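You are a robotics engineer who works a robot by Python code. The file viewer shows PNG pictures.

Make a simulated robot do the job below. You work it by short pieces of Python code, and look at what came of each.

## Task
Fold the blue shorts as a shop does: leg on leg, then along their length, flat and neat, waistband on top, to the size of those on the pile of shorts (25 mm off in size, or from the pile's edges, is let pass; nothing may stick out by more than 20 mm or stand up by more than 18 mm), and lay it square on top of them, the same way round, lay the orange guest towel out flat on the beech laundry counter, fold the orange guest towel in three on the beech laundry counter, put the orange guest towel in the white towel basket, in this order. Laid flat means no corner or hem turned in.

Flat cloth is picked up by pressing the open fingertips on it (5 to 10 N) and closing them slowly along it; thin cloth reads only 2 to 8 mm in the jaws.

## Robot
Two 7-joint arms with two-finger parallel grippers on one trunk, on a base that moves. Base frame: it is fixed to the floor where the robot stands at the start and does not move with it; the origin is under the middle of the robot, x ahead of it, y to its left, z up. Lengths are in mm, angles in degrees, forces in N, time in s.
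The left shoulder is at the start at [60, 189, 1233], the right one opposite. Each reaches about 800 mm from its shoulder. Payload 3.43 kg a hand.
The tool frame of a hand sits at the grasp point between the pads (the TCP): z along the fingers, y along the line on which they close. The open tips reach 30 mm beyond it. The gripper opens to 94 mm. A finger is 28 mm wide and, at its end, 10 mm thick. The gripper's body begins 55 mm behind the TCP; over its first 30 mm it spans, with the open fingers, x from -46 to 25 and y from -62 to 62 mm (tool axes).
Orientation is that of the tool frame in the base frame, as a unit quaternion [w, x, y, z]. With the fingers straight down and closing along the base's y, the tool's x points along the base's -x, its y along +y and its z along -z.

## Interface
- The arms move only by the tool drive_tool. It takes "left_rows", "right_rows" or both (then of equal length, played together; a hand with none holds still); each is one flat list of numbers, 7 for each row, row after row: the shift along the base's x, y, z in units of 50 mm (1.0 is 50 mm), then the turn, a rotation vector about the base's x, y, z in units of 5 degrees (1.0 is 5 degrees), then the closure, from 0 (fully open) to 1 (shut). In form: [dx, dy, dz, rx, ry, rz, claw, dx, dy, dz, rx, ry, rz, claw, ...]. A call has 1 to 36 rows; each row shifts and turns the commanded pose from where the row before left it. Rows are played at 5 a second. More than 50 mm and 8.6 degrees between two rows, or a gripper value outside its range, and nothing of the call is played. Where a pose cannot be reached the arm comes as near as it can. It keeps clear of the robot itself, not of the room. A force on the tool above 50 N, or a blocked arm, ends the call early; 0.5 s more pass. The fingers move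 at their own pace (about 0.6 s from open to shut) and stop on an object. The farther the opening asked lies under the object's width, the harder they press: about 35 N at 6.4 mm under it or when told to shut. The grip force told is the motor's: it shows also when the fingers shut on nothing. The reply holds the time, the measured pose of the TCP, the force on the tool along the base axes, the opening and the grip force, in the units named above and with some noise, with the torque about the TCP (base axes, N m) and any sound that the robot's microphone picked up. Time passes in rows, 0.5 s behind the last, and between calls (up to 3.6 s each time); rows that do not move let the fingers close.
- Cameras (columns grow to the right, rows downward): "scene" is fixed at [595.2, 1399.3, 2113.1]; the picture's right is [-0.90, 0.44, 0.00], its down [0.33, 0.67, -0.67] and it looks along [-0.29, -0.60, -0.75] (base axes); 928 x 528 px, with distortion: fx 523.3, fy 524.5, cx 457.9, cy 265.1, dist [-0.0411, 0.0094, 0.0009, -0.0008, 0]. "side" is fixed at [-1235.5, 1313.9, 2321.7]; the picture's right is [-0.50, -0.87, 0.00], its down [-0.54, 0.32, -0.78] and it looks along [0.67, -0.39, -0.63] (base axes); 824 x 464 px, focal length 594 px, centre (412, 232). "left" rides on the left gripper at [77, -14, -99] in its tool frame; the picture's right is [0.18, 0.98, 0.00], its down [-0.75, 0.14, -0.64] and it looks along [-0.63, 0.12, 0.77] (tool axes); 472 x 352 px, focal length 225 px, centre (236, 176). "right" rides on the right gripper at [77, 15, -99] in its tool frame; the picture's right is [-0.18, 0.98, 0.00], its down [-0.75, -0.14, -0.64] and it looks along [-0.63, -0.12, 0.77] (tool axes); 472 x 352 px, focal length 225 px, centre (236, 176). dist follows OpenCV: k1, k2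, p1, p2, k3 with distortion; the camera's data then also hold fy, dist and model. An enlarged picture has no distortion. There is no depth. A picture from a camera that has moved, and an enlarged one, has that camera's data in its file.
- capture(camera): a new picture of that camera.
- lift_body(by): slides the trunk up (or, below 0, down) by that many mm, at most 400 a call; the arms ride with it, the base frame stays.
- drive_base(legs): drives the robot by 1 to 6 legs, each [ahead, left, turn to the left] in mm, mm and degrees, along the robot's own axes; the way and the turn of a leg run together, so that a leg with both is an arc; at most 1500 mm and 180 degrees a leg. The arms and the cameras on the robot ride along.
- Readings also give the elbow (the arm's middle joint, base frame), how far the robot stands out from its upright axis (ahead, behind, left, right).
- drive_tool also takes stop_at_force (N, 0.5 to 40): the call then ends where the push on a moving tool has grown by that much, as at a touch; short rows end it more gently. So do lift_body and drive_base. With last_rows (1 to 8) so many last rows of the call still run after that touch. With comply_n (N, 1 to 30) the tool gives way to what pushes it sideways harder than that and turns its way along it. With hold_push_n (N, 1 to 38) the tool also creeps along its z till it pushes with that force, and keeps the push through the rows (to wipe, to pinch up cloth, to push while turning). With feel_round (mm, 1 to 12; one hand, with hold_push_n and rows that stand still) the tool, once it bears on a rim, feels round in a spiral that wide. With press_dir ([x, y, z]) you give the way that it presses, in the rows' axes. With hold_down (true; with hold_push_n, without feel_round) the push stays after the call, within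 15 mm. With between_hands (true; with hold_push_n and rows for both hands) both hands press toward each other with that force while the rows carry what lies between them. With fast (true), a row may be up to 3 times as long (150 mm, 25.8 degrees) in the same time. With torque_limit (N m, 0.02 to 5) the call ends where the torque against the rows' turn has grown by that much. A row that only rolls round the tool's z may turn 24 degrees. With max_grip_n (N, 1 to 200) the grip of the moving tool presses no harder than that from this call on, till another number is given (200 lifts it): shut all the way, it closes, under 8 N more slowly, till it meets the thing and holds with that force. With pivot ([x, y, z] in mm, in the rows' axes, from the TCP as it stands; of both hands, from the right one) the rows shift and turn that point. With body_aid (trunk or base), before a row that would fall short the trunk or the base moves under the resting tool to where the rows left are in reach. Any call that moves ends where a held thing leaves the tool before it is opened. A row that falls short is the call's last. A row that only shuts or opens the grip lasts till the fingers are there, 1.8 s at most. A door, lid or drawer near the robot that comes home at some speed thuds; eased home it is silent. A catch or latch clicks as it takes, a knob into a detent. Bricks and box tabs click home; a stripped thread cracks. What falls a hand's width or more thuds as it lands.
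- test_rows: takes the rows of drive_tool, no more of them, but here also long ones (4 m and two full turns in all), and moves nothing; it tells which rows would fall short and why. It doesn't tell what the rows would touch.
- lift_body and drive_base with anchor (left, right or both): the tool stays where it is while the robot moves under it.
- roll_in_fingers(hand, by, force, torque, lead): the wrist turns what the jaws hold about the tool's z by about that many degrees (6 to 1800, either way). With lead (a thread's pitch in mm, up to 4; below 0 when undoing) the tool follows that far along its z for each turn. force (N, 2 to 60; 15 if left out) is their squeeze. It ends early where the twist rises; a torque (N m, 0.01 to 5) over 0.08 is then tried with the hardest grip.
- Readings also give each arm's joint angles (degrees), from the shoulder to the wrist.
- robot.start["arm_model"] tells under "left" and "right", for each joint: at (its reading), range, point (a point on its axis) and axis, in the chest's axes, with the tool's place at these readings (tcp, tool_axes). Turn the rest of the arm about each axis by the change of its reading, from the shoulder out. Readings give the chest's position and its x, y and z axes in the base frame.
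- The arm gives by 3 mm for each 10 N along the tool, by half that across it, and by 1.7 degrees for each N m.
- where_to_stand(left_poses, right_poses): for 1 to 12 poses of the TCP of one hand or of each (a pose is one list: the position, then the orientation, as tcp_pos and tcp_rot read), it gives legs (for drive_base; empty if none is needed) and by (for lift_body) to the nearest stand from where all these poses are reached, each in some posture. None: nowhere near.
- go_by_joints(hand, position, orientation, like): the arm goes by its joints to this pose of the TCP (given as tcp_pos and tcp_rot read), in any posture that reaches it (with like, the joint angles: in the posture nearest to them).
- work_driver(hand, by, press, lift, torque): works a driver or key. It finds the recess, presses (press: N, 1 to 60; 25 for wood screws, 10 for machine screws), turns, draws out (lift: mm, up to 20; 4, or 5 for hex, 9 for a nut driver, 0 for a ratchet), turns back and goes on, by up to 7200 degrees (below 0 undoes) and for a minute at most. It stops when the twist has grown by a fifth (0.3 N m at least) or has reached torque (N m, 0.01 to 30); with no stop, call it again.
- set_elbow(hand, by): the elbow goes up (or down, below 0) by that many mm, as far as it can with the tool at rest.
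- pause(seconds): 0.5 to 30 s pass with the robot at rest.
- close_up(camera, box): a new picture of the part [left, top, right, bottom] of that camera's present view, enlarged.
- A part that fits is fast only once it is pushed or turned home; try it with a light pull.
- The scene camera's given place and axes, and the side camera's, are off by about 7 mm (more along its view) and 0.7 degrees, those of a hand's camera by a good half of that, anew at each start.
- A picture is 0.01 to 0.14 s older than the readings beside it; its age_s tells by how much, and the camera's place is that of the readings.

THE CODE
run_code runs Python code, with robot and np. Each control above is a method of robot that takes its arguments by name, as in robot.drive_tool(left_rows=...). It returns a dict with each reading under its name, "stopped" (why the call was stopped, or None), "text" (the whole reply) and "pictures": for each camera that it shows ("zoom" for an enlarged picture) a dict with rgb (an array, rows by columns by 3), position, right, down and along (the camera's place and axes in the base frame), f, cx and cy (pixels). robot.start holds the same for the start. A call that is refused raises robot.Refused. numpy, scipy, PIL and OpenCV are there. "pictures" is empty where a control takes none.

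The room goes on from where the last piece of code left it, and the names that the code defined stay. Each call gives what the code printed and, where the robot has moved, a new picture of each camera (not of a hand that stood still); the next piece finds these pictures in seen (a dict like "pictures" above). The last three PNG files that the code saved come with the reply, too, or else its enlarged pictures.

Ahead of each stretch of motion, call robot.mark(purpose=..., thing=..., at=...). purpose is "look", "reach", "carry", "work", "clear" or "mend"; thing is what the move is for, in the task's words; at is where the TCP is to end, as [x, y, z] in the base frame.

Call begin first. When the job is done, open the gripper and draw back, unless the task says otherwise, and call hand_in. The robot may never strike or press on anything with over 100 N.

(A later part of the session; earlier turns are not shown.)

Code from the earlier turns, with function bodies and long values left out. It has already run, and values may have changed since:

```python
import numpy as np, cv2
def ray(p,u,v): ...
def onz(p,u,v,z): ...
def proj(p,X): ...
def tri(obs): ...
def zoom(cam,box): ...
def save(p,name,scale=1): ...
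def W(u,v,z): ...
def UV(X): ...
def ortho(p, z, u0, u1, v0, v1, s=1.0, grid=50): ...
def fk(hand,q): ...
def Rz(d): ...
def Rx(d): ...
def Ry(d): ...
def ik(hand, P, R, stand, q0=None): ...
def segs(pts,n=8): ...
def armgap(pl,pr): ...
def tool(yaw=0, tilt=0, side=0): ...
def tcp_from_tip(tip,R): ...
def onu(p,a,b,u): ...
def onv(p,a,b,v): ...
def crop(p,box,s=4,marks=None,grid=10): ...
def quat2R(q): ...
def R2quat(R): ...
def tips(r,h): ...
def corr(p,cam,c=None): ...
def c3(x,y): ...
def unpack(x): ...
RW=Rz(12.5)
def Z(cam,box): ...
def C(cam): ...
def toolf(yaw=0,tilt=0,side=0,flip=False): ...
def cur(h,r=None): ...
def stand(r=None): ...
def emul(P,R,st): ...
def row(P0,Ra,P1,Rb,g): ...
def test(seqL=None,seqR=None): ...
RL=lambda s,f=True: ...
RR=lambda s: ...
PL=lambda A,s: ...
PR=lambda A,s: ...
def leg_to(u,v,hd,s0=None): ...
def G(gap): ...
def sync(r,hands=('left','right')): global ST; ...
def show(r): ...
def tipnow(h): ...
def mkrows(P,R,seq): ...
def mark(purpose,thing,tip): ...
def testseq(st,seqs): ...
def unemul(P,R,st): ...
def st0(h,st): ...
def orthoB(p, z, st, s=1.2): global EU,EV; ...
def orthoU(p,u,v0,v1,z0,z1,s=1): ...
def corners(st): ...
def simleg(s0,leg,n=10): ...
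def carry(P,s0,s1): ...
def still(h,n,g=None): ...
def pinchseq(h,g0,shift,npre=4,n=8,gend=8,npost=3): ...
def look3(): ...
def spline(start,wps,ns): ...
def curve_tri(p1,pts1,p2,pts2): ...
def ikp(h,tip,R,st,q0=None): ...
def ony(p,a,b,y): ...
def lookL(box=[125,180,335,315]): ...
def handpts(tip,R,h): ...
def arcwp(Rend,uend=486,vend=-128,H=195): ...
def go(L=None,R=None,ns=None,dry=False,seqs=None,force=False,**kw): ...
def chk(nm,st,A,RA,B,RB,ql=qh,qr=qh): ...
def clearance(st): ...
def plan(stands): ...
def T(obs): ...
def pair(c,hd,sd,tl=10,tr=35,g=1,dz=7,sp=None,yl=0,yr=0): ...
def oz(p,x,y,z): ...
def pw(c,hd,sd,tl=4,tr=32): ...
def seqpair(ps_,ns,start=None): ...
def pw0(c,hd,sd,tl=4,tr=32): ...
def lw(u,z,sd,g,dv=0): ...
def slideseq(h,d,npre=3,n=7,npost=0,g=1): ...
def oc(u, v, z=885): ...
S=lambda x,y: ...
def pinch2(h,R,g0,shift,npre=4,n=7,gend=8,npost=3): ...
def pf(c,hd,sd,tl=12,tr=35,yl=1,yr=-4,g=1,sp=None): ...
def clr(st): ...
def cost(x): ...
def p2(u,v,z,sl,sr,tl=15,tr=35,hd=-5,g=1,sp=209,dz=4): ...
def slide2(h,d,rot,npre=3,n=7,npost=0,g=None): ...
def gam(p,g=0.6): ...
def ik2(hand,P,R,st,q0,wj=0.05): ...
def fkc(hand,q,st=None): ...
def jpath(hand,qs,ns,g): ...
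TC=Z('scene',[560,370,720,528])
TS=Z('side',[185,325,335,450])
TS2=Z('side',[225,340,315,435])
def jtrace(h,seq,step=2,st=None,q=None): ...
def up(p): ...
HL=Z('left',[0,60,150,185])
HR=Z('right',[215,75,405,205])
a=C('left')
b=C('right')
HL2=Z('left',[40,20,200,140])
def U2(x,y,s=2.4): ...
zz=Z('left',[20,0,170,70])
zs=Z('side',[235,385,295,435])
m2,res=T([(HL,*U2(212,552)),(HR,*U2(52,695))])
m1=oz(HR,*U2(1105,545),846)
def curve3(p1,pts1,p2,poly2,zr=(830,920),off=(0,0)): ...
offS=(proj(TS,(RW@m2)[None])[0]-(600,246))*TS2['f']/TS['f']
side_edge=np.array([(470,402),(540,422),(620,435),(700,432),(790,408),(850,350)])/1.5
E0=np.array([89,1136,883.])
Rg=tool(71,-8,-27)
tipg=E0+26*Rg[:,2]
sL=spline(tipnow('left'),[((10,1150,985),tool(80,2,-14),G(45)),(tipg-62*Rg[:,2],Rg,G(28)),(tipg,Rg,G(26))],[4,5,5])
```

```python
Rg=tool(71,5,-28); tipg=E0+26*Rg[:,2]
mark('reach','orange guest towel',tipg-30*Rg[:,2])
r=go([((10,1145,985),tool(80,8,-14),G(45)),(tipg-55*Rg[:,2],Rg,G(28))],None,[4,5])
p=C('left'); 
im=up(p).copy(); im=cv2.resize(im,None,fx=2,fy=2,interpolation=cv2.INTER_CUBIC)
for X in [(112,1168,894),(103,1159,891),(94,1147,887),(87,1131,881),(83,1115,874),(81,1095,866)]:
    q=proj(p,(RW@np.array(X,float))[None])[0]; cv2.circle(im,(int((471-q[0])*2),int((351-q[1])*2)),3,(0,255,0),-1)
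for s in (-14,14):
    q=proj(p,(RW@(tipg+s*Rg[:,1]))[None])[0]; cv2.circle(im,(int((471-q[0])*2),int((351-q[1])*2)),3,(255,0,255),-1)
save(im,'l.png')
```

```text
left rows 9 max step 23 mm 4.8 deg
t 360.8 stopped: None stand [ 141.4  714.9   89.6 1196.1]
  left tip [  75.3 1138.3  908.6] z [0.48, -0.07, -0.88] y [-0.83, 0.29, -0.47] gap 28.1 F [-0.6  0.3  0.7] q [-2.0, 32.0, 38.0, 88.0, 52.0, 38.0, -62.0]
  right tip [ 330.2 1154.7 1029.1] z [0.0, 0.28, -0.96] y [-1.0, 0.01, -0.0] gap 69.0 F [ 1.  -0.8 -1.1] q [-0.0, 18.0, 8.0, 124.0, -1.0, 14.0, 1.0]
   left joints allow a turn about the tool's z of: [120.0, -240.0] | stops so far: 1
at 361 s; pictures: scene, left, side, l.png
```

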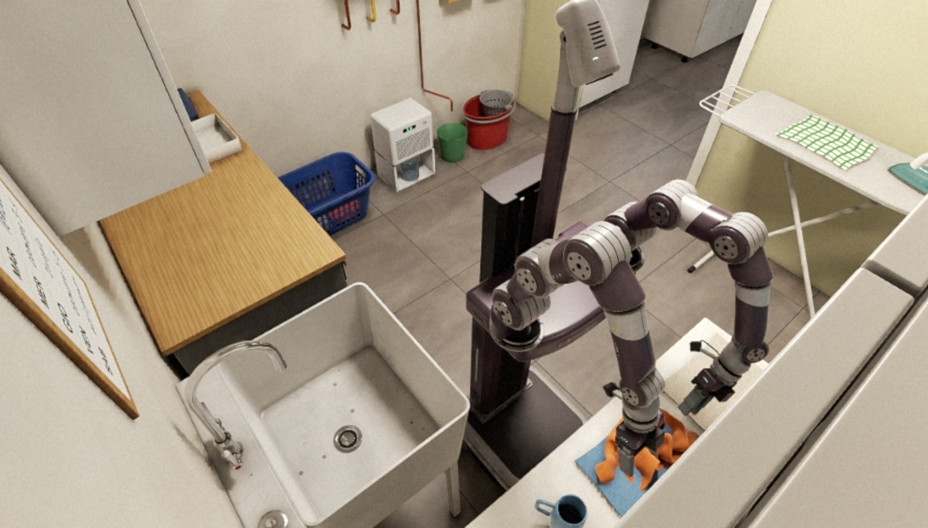

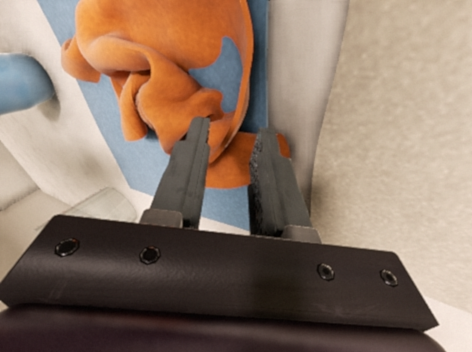

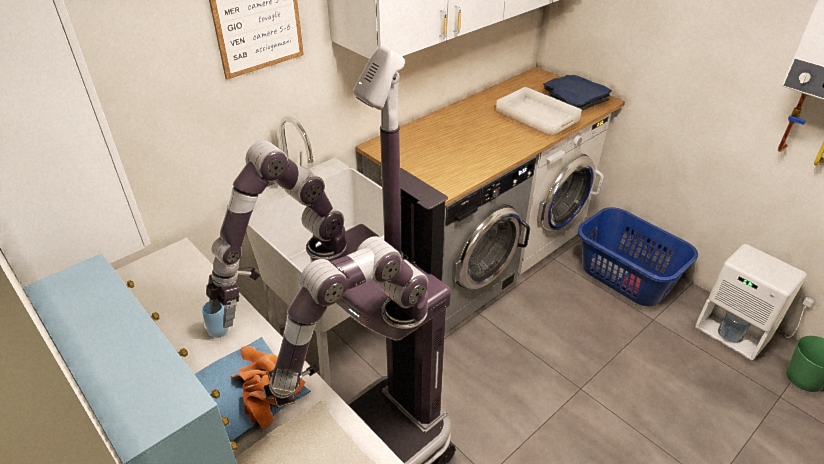

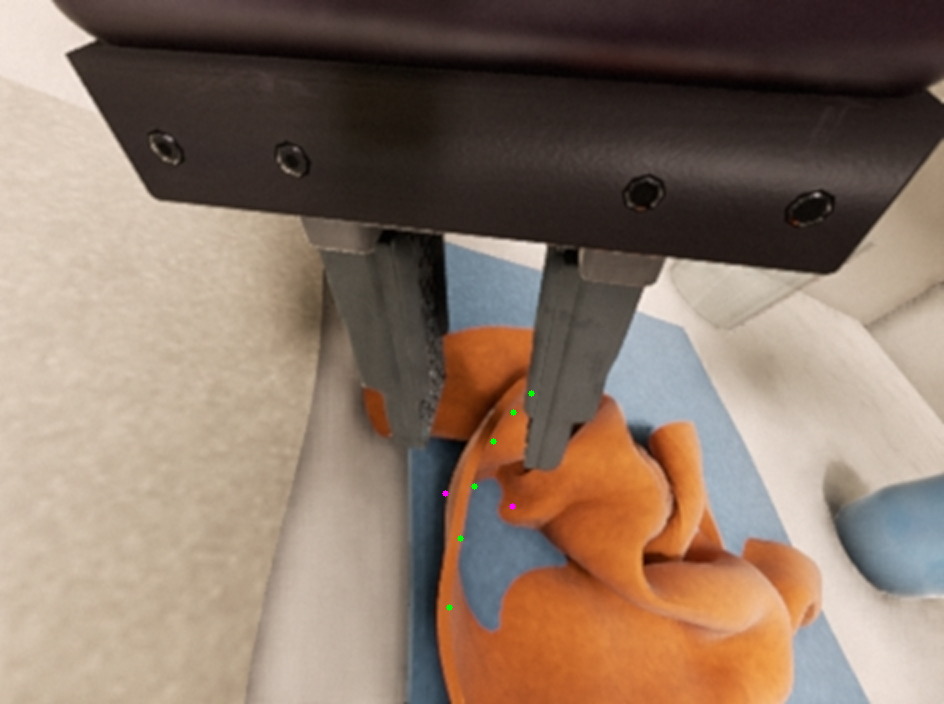

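```python
tg=tipg+6*Rg[:,1]+[0,0,4]; print(tg, tg+22*Rg[:,1])
mark('reach','orange guest towel',tg-30*Rg[:,2])
r=go([(tg-30*Rg[:,2],Rg,G(25)),(tg,Rg,G(22)),(tg,Rg,1.0),(tg,Rg,1.0)],None,[3,4,3,1])
p=C('left'); save(up(p),'l.png',2)
```

```text
[  96.2 1135.9  861.3] [  77.9 1142.2  851. ]
left rows 11 max step 10 mm 0.1 deg
t 368.7 stopped: None stand [ 141.4  714.9   89.6 1196. ]
  left tip [  96.2 1136.2  860.8] z [0.46, -0.08, -0.88] y [-0.84, 0.29, -0.47] gap 2.7 F [-0.9  0.1  0. ] q [-5.0, 39.0, 40.0, 82.0, 57.0, 34.0, -65.0]
  right tip [ 330.4 1154.7 1029.2] z [0.0, 0.28, -0.96] y [-1.0, 0.01, -0.0] gap 69.0 F [ 1.1 -0.7 -1.1] q [-0.0, 18.0, 8.0, 124.0, -1.0, 14.0, 1.0]
   left joints allow a turn about the tool's z of: [120.0, -250.0] | stops so far: 1
at 369 s; pictures: scene, left, side, l.png
```

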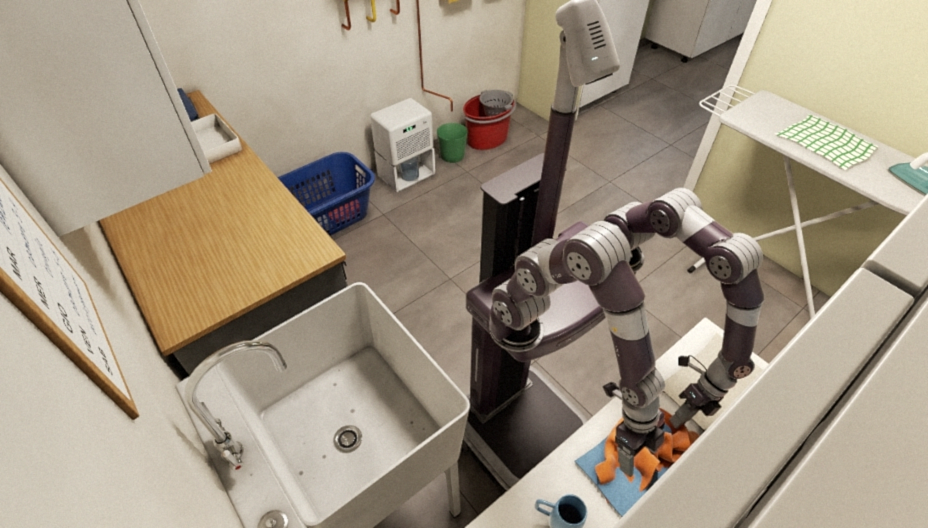

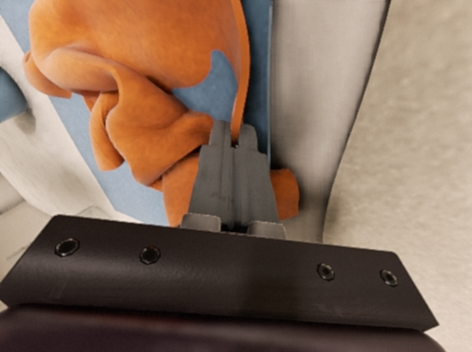

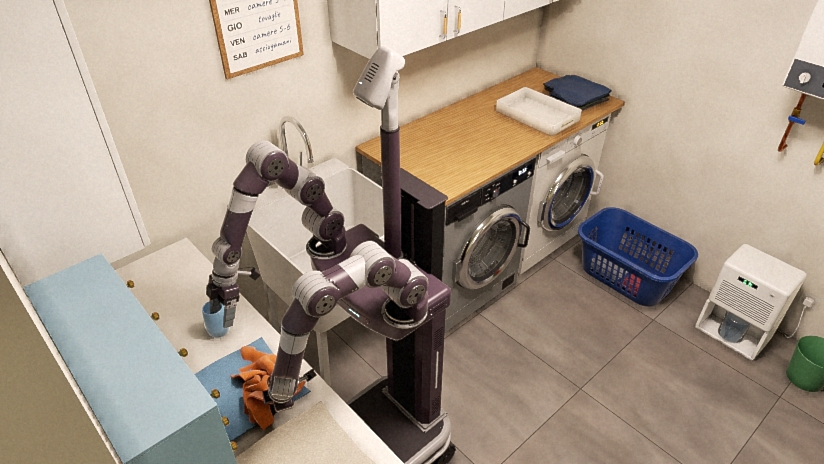

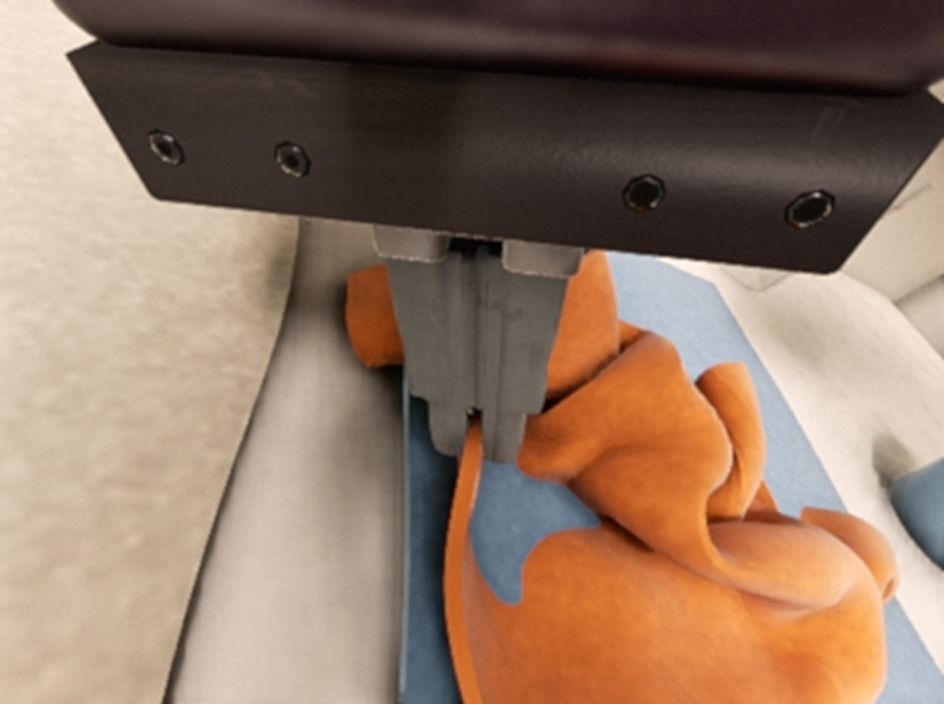

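```python
mark('carry','orange guest towel',(120,1115,1060))
r=go([((100,1132,900),tool(70,6,-22),1.0),((122,1115,1030),tool(60,8,-6),1.0)],None,[3,6])
zs=Z('side',[185,300,335,450]); save(zs,'s.png',1.2)
```

```text
left rows 9 max step 28 mm 3.1 deg
t 371.1 stopped: None stand [ 141.4  714.9   89.6 1196. ]
  left tip [ 122.4 1115.3 1030.3] z [0.17, 0.07, -0.98] y [-0.86, 0.5, -0.11] gap 2.7 F [-0.5 -0.1 -0.1] q [-22.0, 14.0, 22.0, 107.0, 14.0, 30.0, -19.0]
  right tip [ 330.6 1155.  1029. ] z [0.0, 0.28, -0.96] y [-1.0, 0.01, -0.0] gap 69.0 F [ 1.2 -0.8 -1. ] q [-0.0, 18.0, 8.0, 124.0, -1.0, 14.0, 1.0]
   left joints allow a turn about the tool's z of: [150.0, -190.0] | stops so far: 1
at 371 s; pictures: scene, left, side, s.png
```

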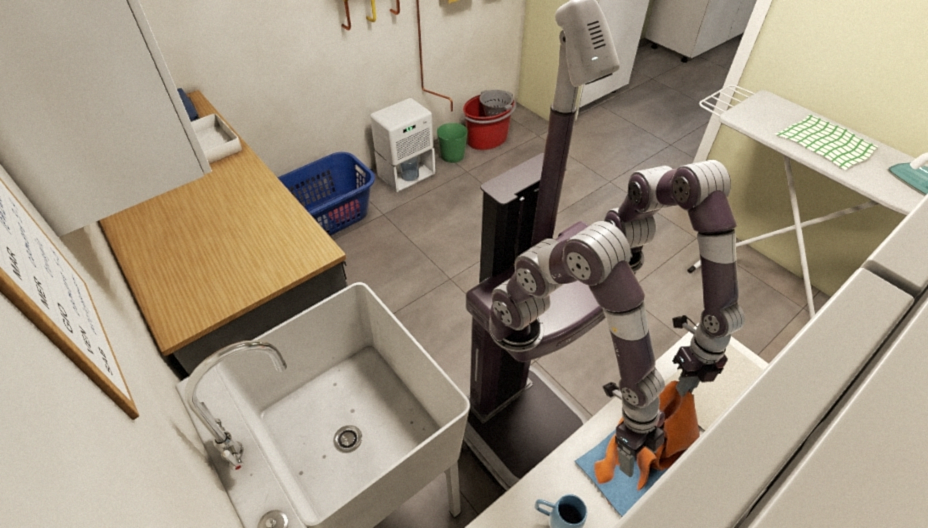

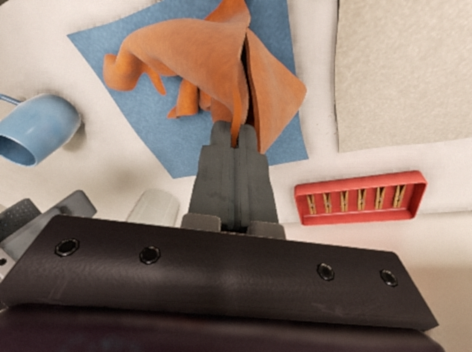

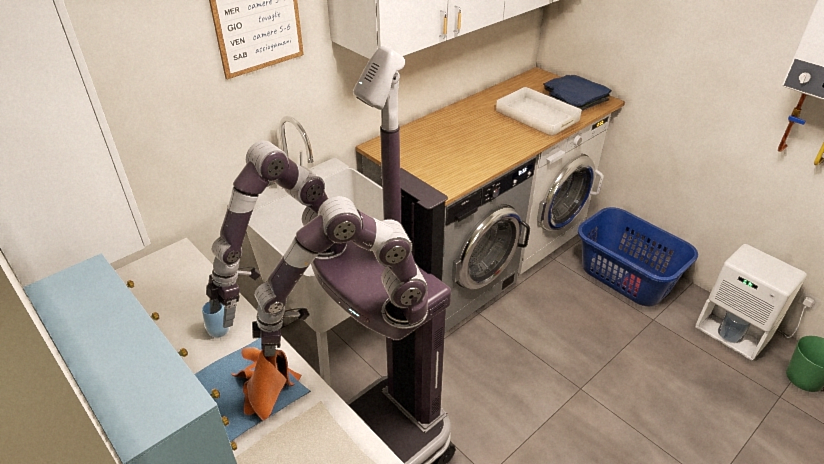

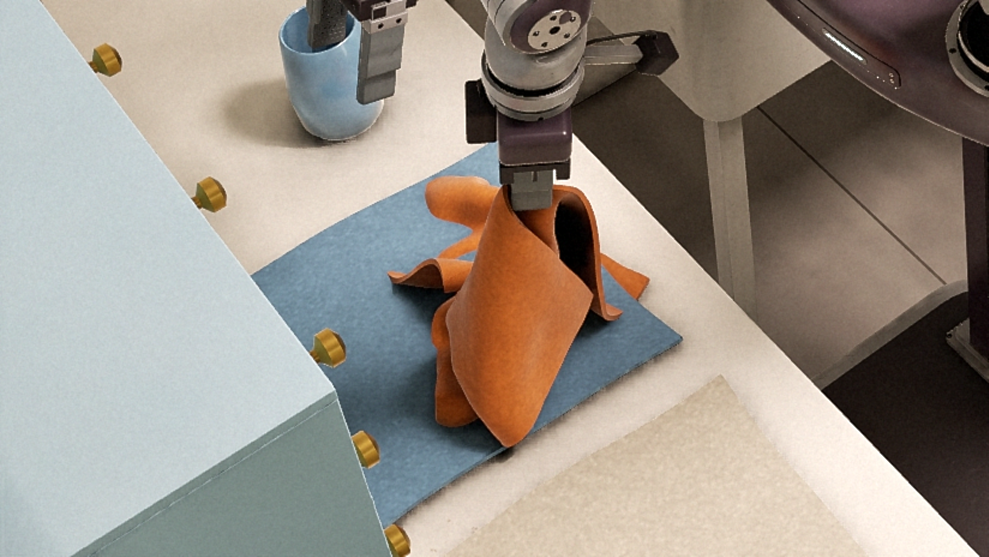

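```python
mark('carry','orange guest towel',(122,1115,1270))
r=robot.lift_body(by=210); sync(r); show(r)
zs=Z('side',[185,270,335,450]); save(zs,'s.png',1.3)
zc=Z('scene',[580,300,780,500]); save(zc,'c.png',1.2)
```

```text
t 374.7 stopped: None stand [ 141.4  714.9   89.6 1406.1]
  left tip [ 122.6 1114.6 1239.4] z [0.16, 0.07, -0.98] y [-0.86, 0.49, -0.1] gap 2.7 F [-0.3 -0.2 -0.6] q [-22.0, 14.0, 22.0, 108.0, 14.0, 30.0, -19.0]
  right tip [ 330.9 1154.5 1238.7] z [0.0, 0.28, -0.96] y [-1.0, 0.01, -0.0] gap 69.0 F [ 1.  -0.5 -0.8] q [-0.0, 18.0, 8.0, 124.0, -1.0, 13.0, 1.0]
   stops so far: 1
at 376 s; pictures: scene, right, left, side, s.png, c.png
```

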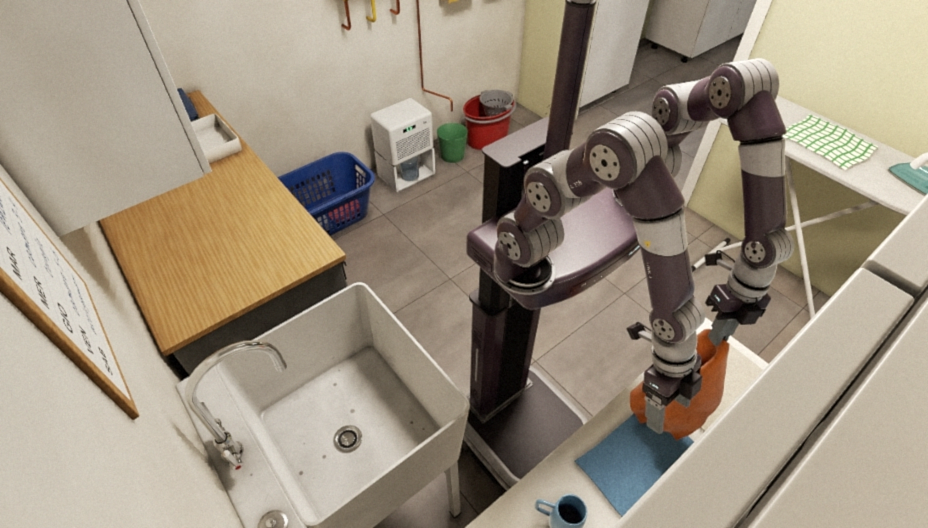

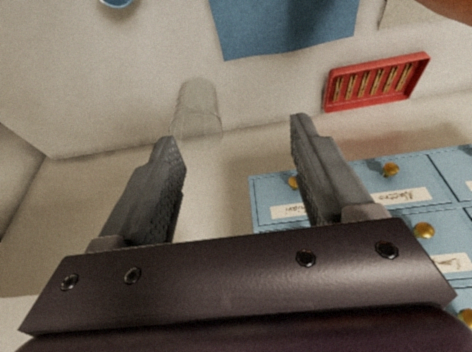

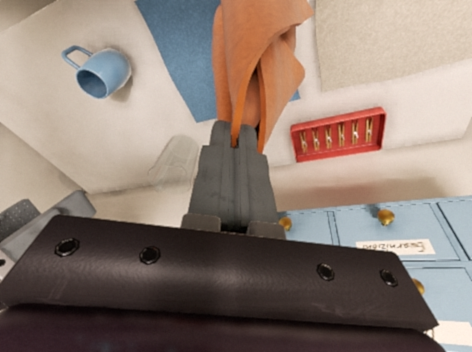

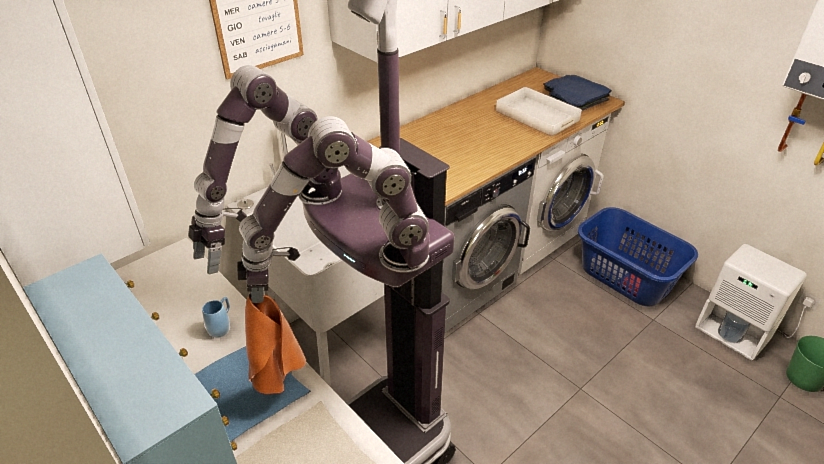

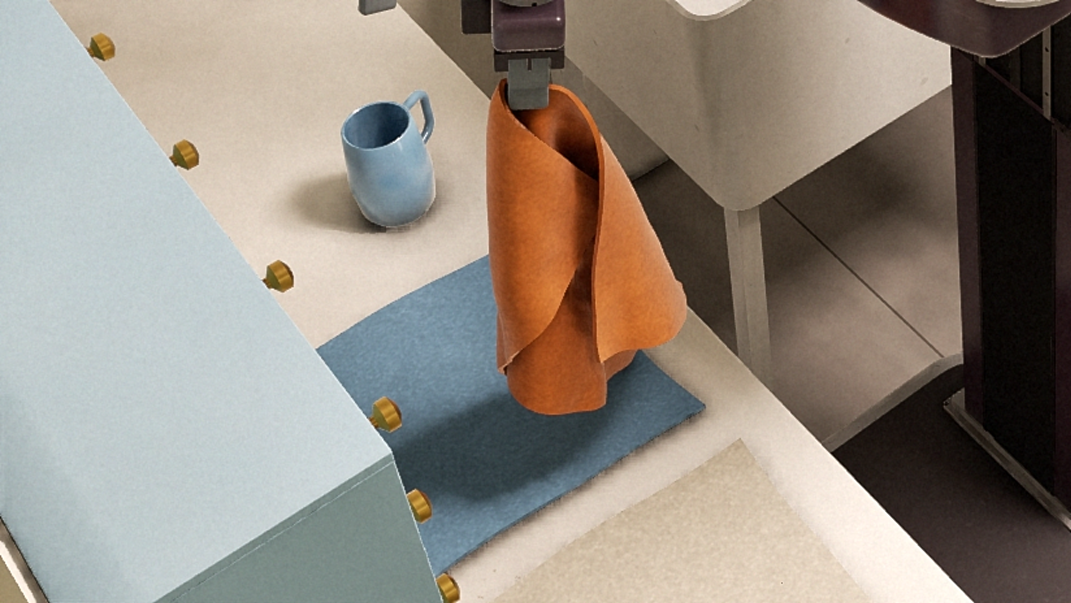

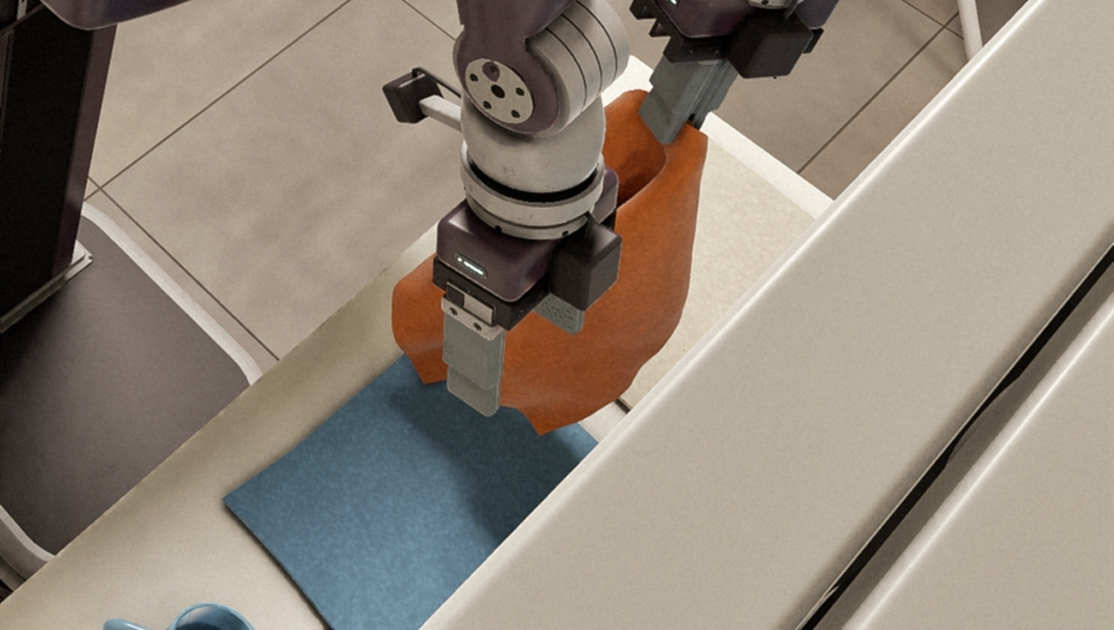

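```python
legs=plan([(100,390,90)])
mark('carry','orange guest towel',(82,790,1270))
r=robot.drive_base(legs=[[float(x) for x in l] for l in legs]); sync(r); show(r)
def boxof(cam,X,w,h):
    p=C(cam); q=proj(p,(RW@np.array(X,float))[None])[0]; H,Wd=p['rgb'].shape[:2]
    x0=int(np.clip(q[0]-w/2,0,Wd-w)); y0=int(np.clip(q[1]-h/2,0,H-h)); return [x0,y0,x0+w,y0+h]
t=tipnow('left')[0]
zs=Z('side',boxof('side',t-[0,0,190],120,130)); save(zs,'s.png',1.5)
zc=Z('scene',boxof('scene',t-[0,0,190],150,150)); save(zc,'c.png',1.3)
zl=Z('left',[150,0,350,150]); save(zl,'l.png',2)
```

```text
[-325.   40.    0.] ('white', 46) end ('leg1', 162)
t 378.5 stopped: None stand [  97.1  389.1   90.  1406.3]
  left tip [  78.9  789.4 1239.1] z [0.16, 0.07, -0.98] y [-0.86, 0.49, -0.11] gap 2.7 F [-0.6  0.1 -0.6] q [-22.0, 14.0, 21.0, 108.0, 14.0, 30.0, -19.0]
  right tip [ 287.1  829.3 1238.1] z [0.0, 0.27, -0.96] y [-1.0, 0.0, -0.0] gap 69.0 F [ 1.1 -0.6 -1. ] q [-0.0, 18.0, 8.0, 124.0, -1.0, 14.0, 1.0]
   stops so far: 1
at 381 s; pictures: scene, right, left, side, s.png, c.png, l.png
```

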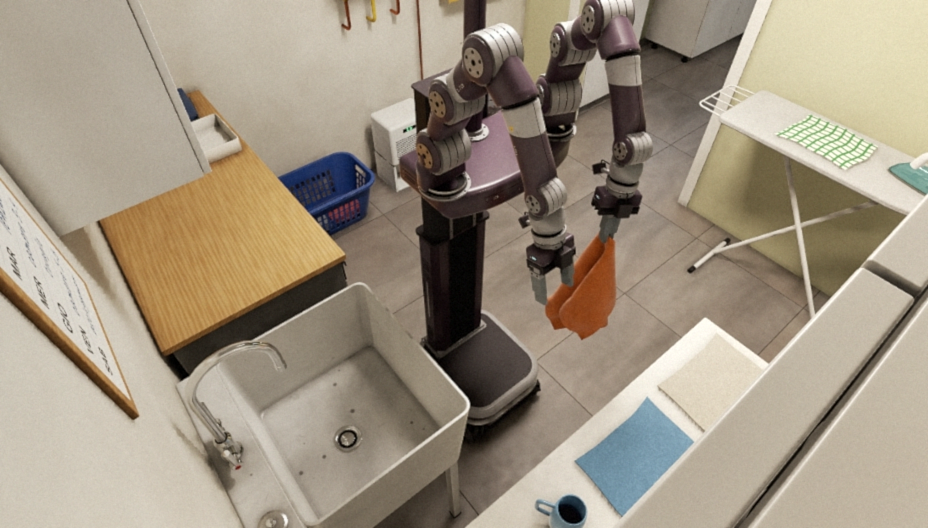

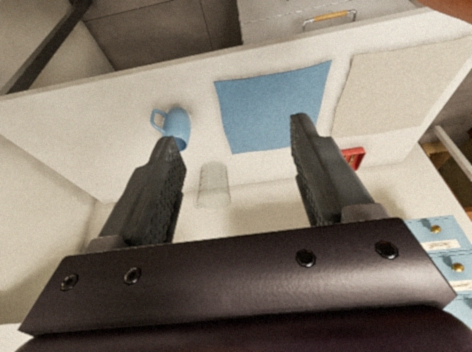

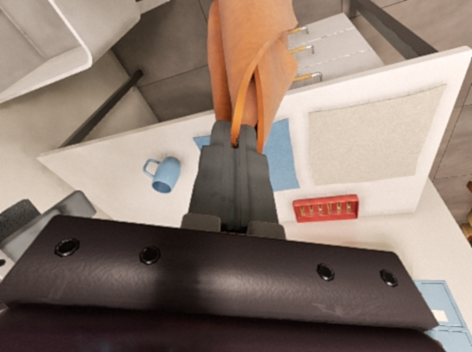

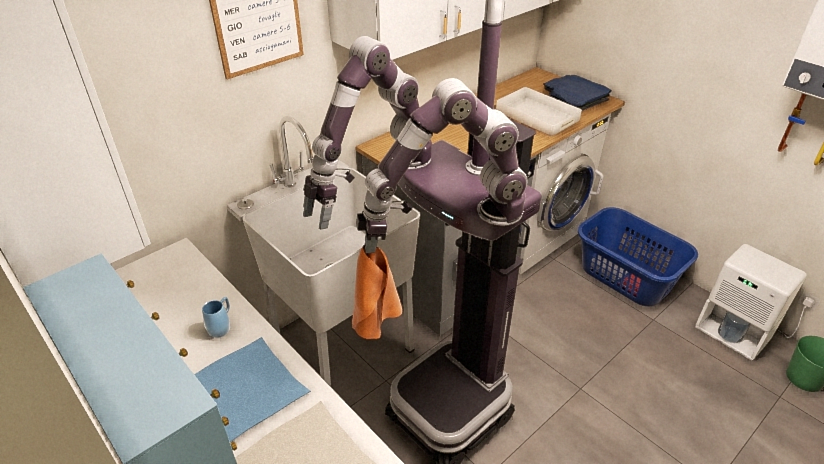

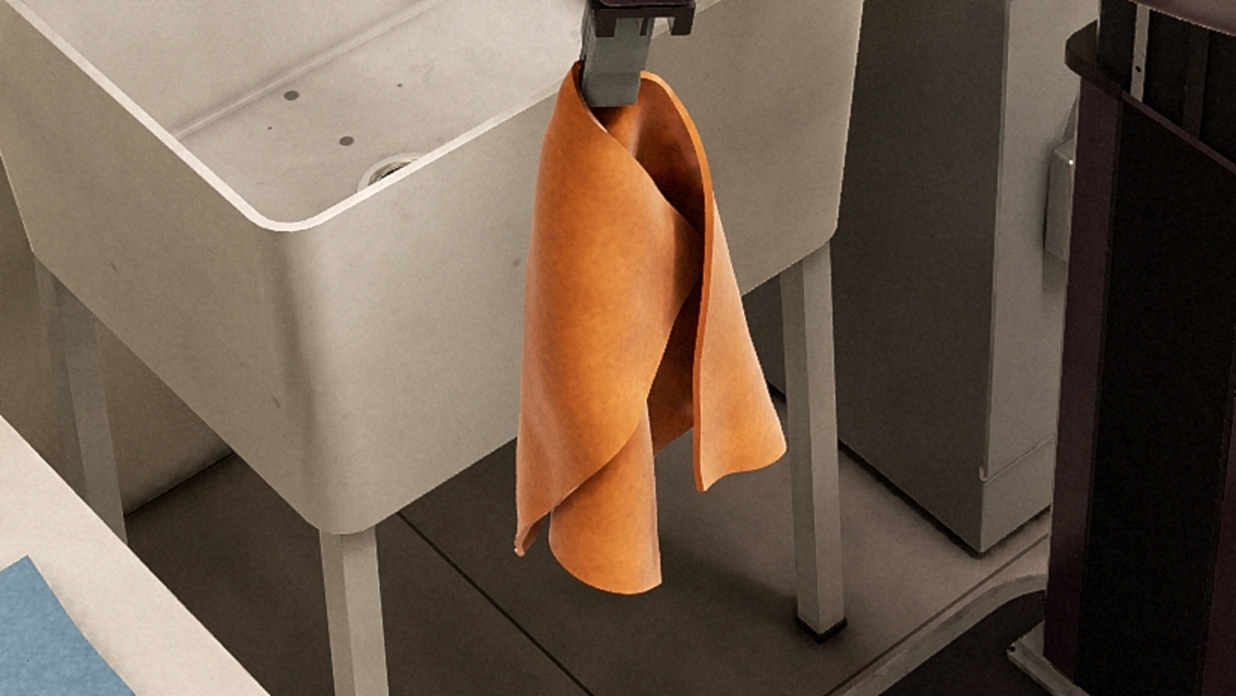

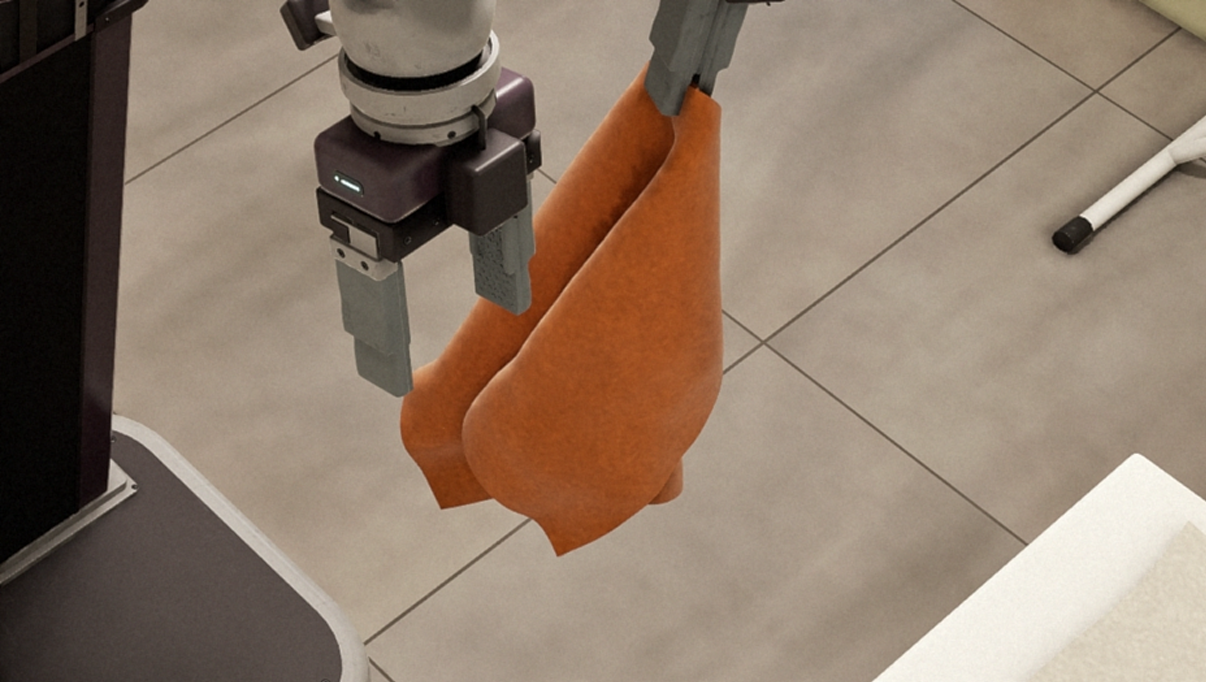

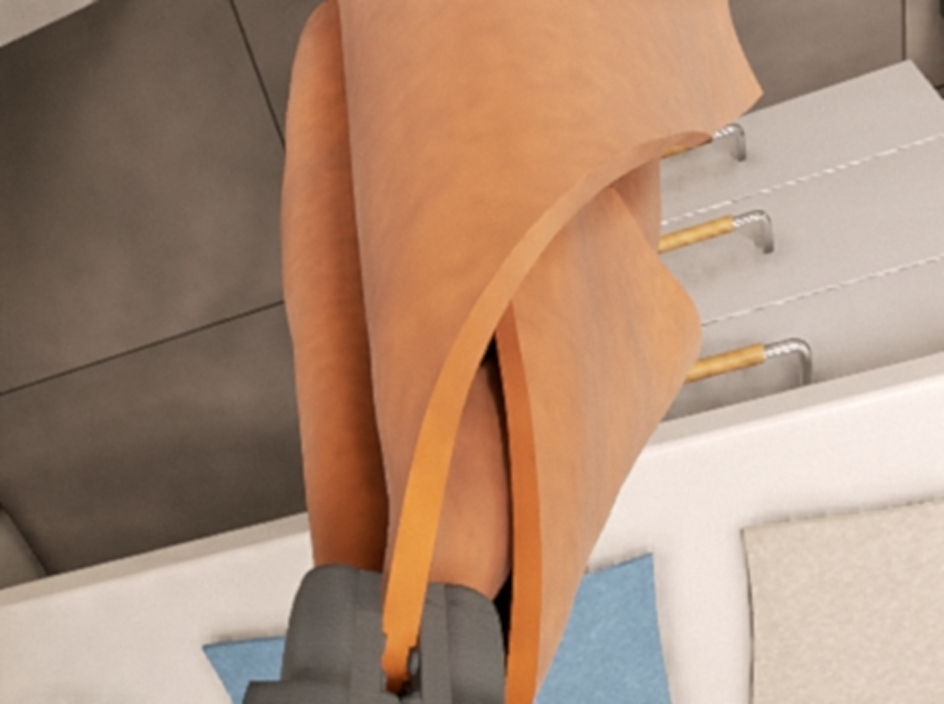

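```python
tl,Rl,_=tipnow('left'); tr,Rr,_=tipnow('right')
def draw(p,pts,s,name,flip=False):
    im=cv2.resize(p['rgb'],None,fx=s,fy=s,interpolation=cv2.INTER_CUBIC)
    for X in pts:
        q=proj(p,(RW@np.array(X,float))[None])[0]; cv2.circle(im,(int((q[0]+.5)*s),int((q[1]+.5)*s)),3,(0,255,0),-1)
    save(im[::-1,::-1].copy() if flip else im,name)
def tipc(t,R,gap): return [t+sx*12*R[:,0]+sy*(gap/2+9)*R[:,1] for sx in (-1,1) for sy in (-1,1)]
draw(zs,tipc(tl,Rl,3),1.5,'s.png'); draw(zc,tipc(tl,Rl,3)+tipc(tr,Rr,69),1.3,'c.png')
print('D',T([(zs,519/1.5,555/1.5),(zc,558/1.3,556/1.3)]))
print('Bp',T([(zs,703/1.5,490/1.5),(zl,381,46)]))
print('fold low',T([(zs,625/1.5,595/1.5),(zc,668/1.3,503/1.3)]))
print(tl,tr)
```

```text
D (array([112.4, 832.2, 892.2]), [12.5, 12.5])
Bp (array([  4.5, 796.3, 999.6]), [3.1, 3.1])
fold low (array([ 33.8, 834.1, 908.2]), [6.1, 6.1])
[  78.9  789.4 1239.1] [ 287.1  829.3 1238.1]
at 381 s; pictures: s.png, c.png
```

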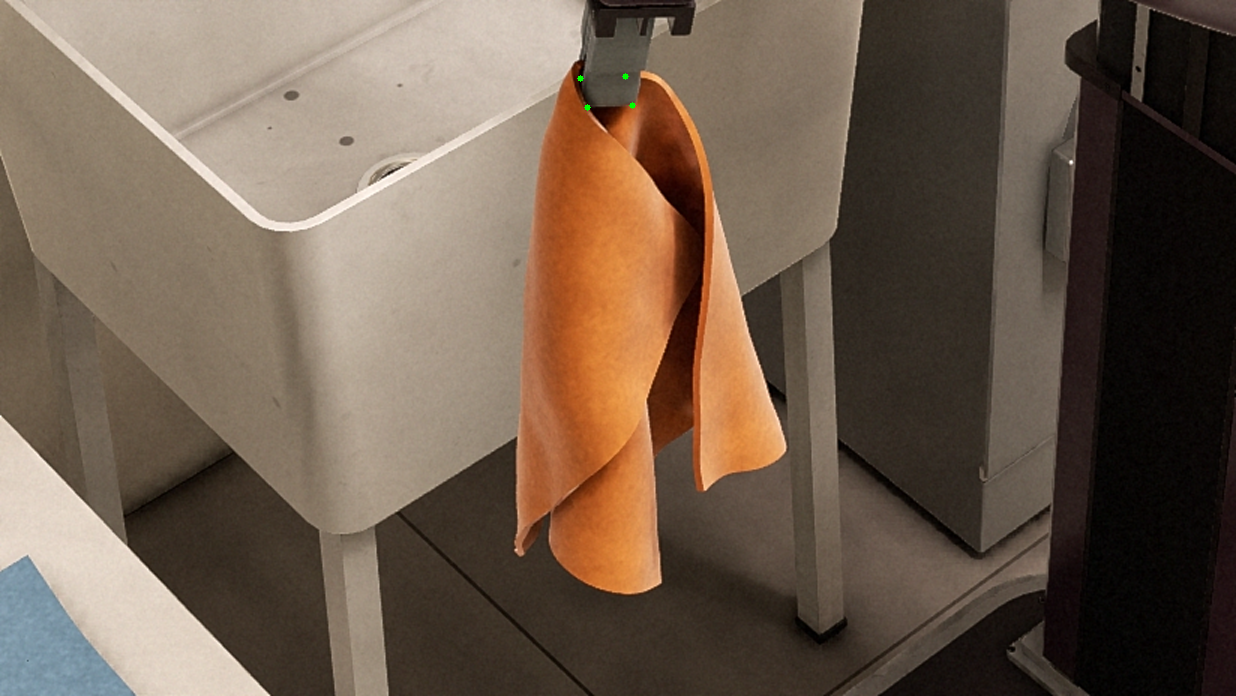

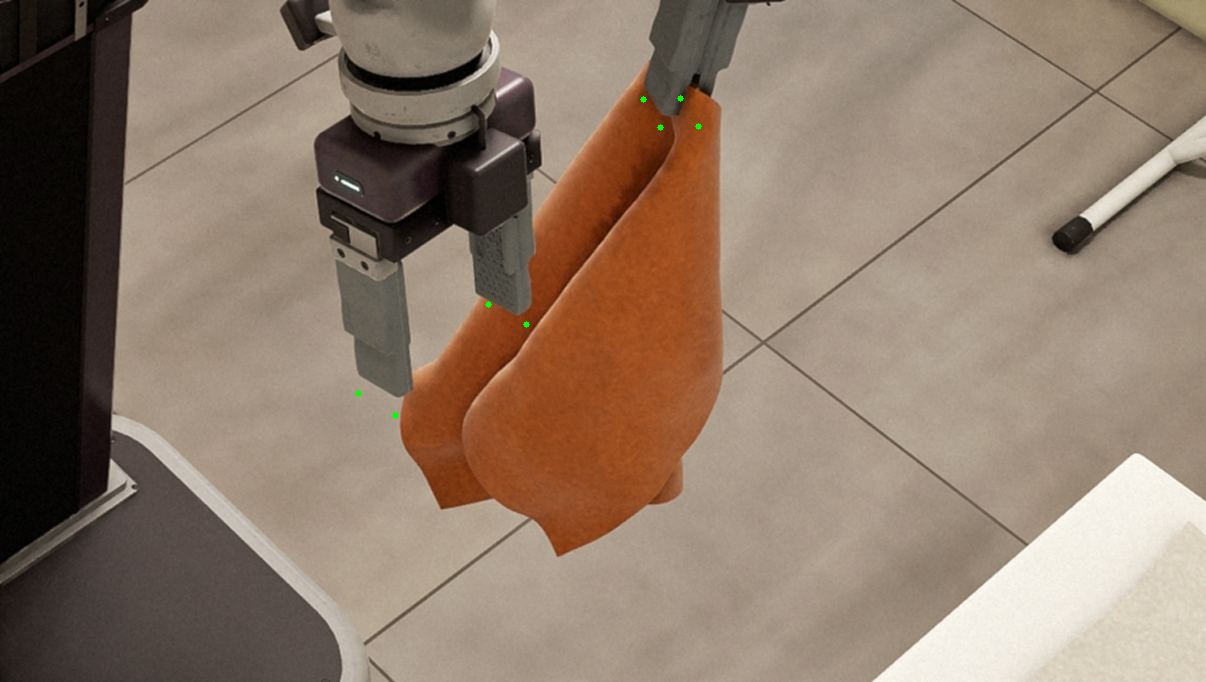

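```python
def shiftcam(p,d):
    q=dict(p); q['position']=np.array(p['position'],float)+RW@np.array(d,float); return q
# scene offset: observed is (+7,-16)/1.3 px from projected near the hands
dist=np.linalg.norm(RW@tl-zc['position']); dS=RW.T@(-(7/1.3)*dist/zc['f']*np.array(zc['right'])+(16/1.3)*dist/zc['f']*np.array(zc['down'])); print(dS)
zs2=Z('side',boxof('side',tl-[0,0,300],70,70)); zc2=shiftcam(Z('scene',boxof('scene',tl-[-40,0,300],90,80)),dS)
save(zs2,'s.png',1.3); save(gam(zc2,0.8),'c.png',1.2)
print('D',T([(zs,519/1.5,555/1.5),(shiftcam(zc,dS),558/1.3,556/1.3)]))
```

```text
[ 6.9  2.6 -5.7]
D (array([117.3, 831.5, 884.7]), [9.8, 9.8])
at 386 s; pictures: s.png, c.png
```

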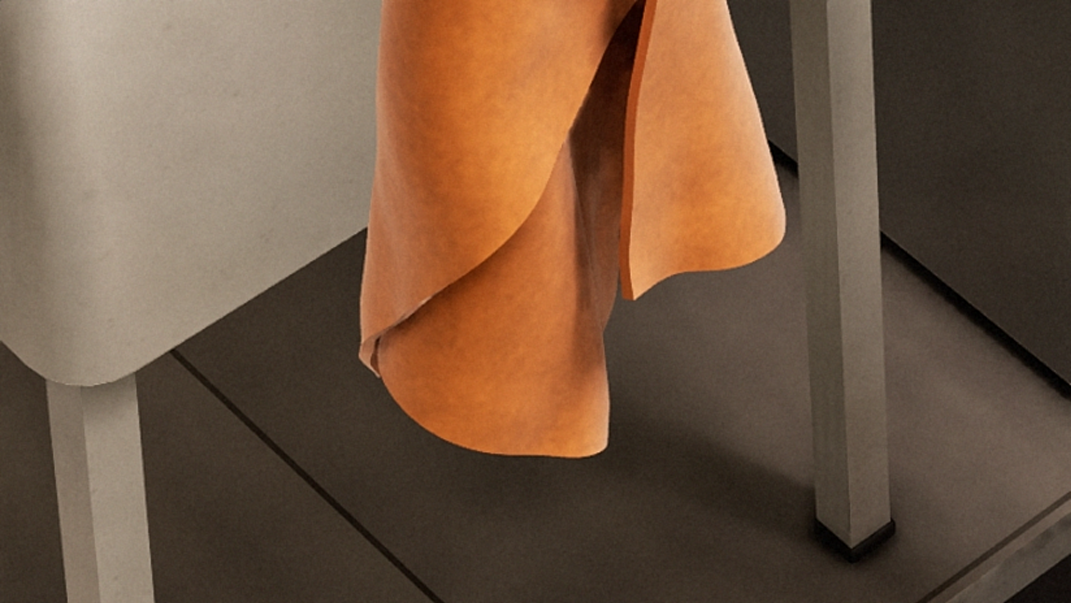

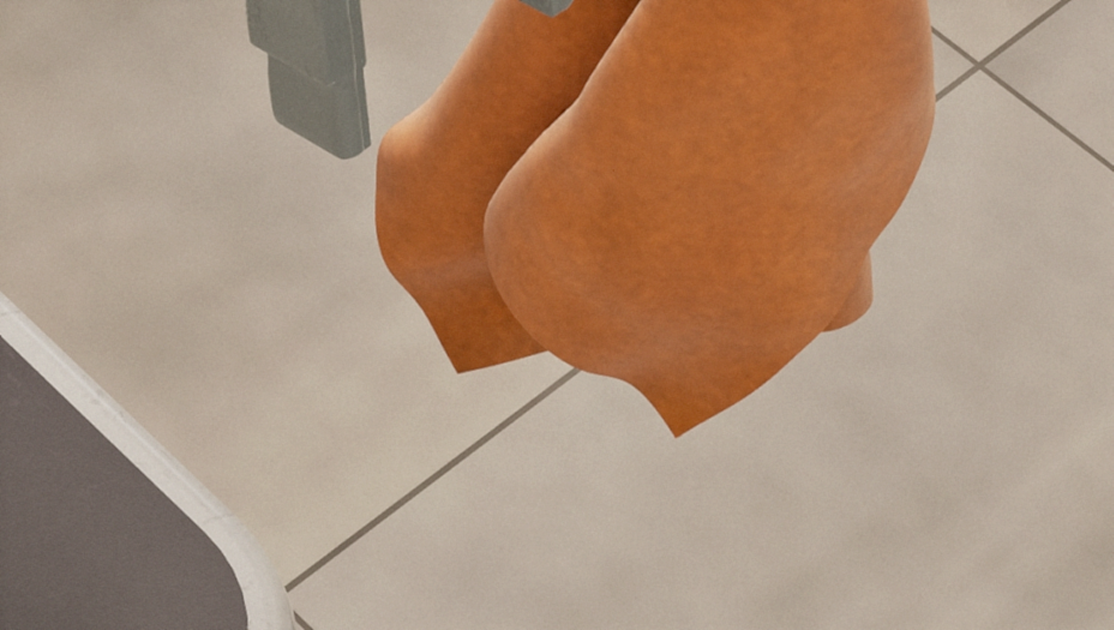

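```python
print('D',T([(zs2,378/1.3,377/1.3),(zc2,676/1.2,437/1.2)]))
print('fold low',T([(zs2,500/1.3,455/1.3),(zc2,855/1.2,322/1.2)]))
edge_side=np.array([(378,377),(362,357),(372,338),(420,304),(480,265),(530,212),(565,135),(600,60)])/1.3
for o in curve3(zc2,[np.array(x)/1.2 for x in [(690,429),(720,413),(760,388),(800,353),(840,302),(872,245)]],zs2,edge_side,zr=(820,1100)): print(o)
for z in (860,880,900,920): print('other edge',oz(zc2,625/1.2,380/1.2,z).round(),'Cp',oz(zc2,458/1.2,372/1.2,z).round())
zc3=shiftcam(Z('scene',boxof('scene',tl-[-40,0,300],90,80)),dS); print(np.abs(zc3['rgb'].astype(int)-zc2['rgb']).mean())
```

```text
D (array([113. , 839.1, 906.5]), [1.1, 1.1])
fold low (array([ 39.5, 846.8, 927.8]), [7.0, 7.0])
(np.float64(4.79009631854434), array([110., 843., 911.]))
(np.float64(5.7038775335843885), array([103., 848., 920.]))
(np.float64(4.599076079197573), array([ 93., 854., 934.]))
(np.float64(0.2947033806400447), array([ 88., 861., 958.]))
(np.float64(0.19456755202008363), array([ 76., 862., 978.]))
(np.float64(0.20731082491819153), array([ 63., 860., 997.]))
other edge [ 79. 796. 860.] Cp [124. 756. 860.]
other edge [ 92. 803. 880.] Cp [137. 763. 880.]
other edge [105. 811. 900.] Cp [149. 771. 900.]
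other edge [118. 818. 920.] Cp [161. 779. 920.]
2.519317186644773
at 387 s; pictures: 755_zoom.png
```

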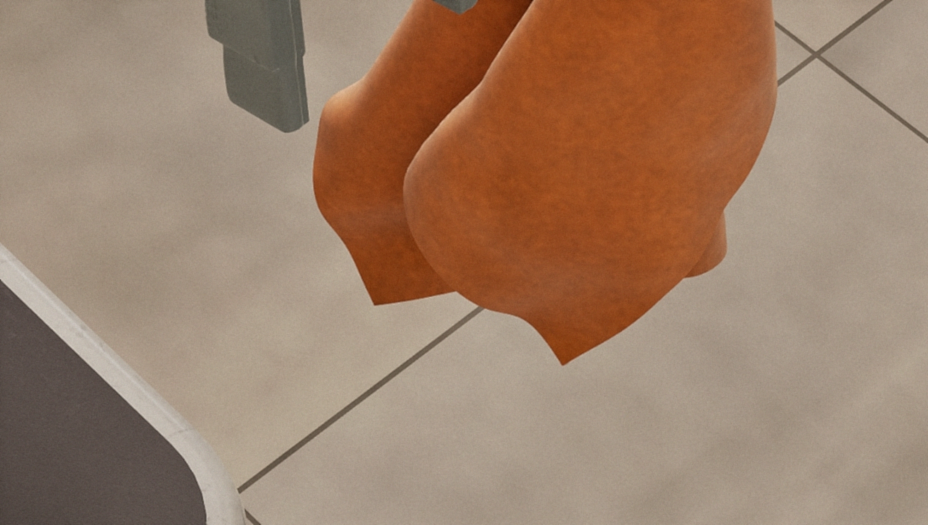

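```python
D0=np.array([113,839,906.])
for yaw,tl_ in [(140,90),(140,100),(140,110),(130,100),(150,100)]:
    Rr_=tool(yaw,tl_,0); tip=D0+[0,0,22]+15*Rr_[:,2]
    e,q,pts=ikp('right',tip,Rr_,stand(),np.array([0,50,10,100,50,-80,0.])); print(yaw,tl_,round(e,1),q.round(),pts[[3,5]].round().tolist())
```

```text
140 90 0.0 [ -1. 118.  15.  51. -49. -93.  -3.] [[282.0, 682.0, 1200.0], [282.0, 698.0, 928.0]]
140 100 0.0 [ -1. 132.  10.  33. -48. -96.   4.] [[280.0, 638.0, 1156.0], [279.0, 700.0, 890.0]]
140 110 12.3 [ -3. 153. -10.  20. -44. -96.  12.] [[278.0, 587.0, 1117.0], [272.0, 699.0, 869.0]]
130 100 0.0 [  -8.  129.   12.   39.  -32. -100.   -0.] [[257.0, 641.0, 1161.0], [252.0, 673.0, 890.0]]
150 100 0.0 [  3. 140.   5.  17. -61. -92.  16.] [[294.0, 614.0, 1136.0], [301.0, 731.0, 890.0]]
at 387 s; pictures: none, as the robot has not moved
```

```python
D1=D0+[0,0,110]
Rr1=tool(143,103,0); tipD=D1+[0,0,20]+18*Rr1[:,2]; pre=tipD-115*Rr1[:,2]
e,qpre,pts=ikp('right',pre,Rr1,stand(),np.array([0,90,10,90,-50,-95,0.])); print(pre.round(),e,qpre.round())
e,qg,pts=ikp('right',tipD,Rr1,stand(),qpre); print(tipD.round(),e,qg.round())
sR=jpath('right',[[3,40,10,118,-8,-25,0],qpre],[6,12],G(50))
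P,R,g=sR[-1]; dP=(pre-30*Rr1[:,2])-P
for P,R,g in sR[1::2]: print((P+30*R[:,2]).round(),R[:,2].round(2).tolist())
sL=spline(tipnow('left'),[(tl+[0,0,110],Rl,1.0),(tl+[0,0,110],Rl,1.0)],[12,6])
jtrace('left',sL,6)
print(go(seqs={'left':sL,'right':sR},dry=True))
```

```text
[ 188.  782. 1014.] 1.628398665821355e-12 [  24.  108.   20.   67.  -81. -106.  -16.]
[  99.  850. 1040.] 2.936448964381505e-13 [  -1.  102.   20.   67.  -54. -108.   -7.]
[ 290.  863. 1213.] [0.0, 0.39, -0.92]
[ 295.  897. 1188.] [-0.0, 0.5, -0.86]
[ 298.  925. 1157.] [-0.03, 0.6, -0.8]
[ 296.  946. 1125.] [-0.08, 0.69, -0.72]
[ 285.  961. 1091.] [-0.19, 0.77, -0.61]
[ 265.  959. 1059.] [-0.35, 0.81, -0.47]
[ 238.  932. 1033.] [-0.53, 0.79, -0.29]
[ 210.  872. 1016.] [-0.69, 0.72, -0.06]
[ 188.  782. 1014.] [-0.78, 0.59, 0.22]
left 6 0.0 [-22, 8, 20, 104, 11, 41, -14]
left 12 0.0 [-22, 4, 19, 100, 9, 50, -12]
left 18 0.0 [-22, 4, 19, 100, 9, 50, -12]
{'left': [12.7, 0.0], 'right': [47.4, 9.5]} every row is in reach
True
at 387 s; pictures: scene, side
```

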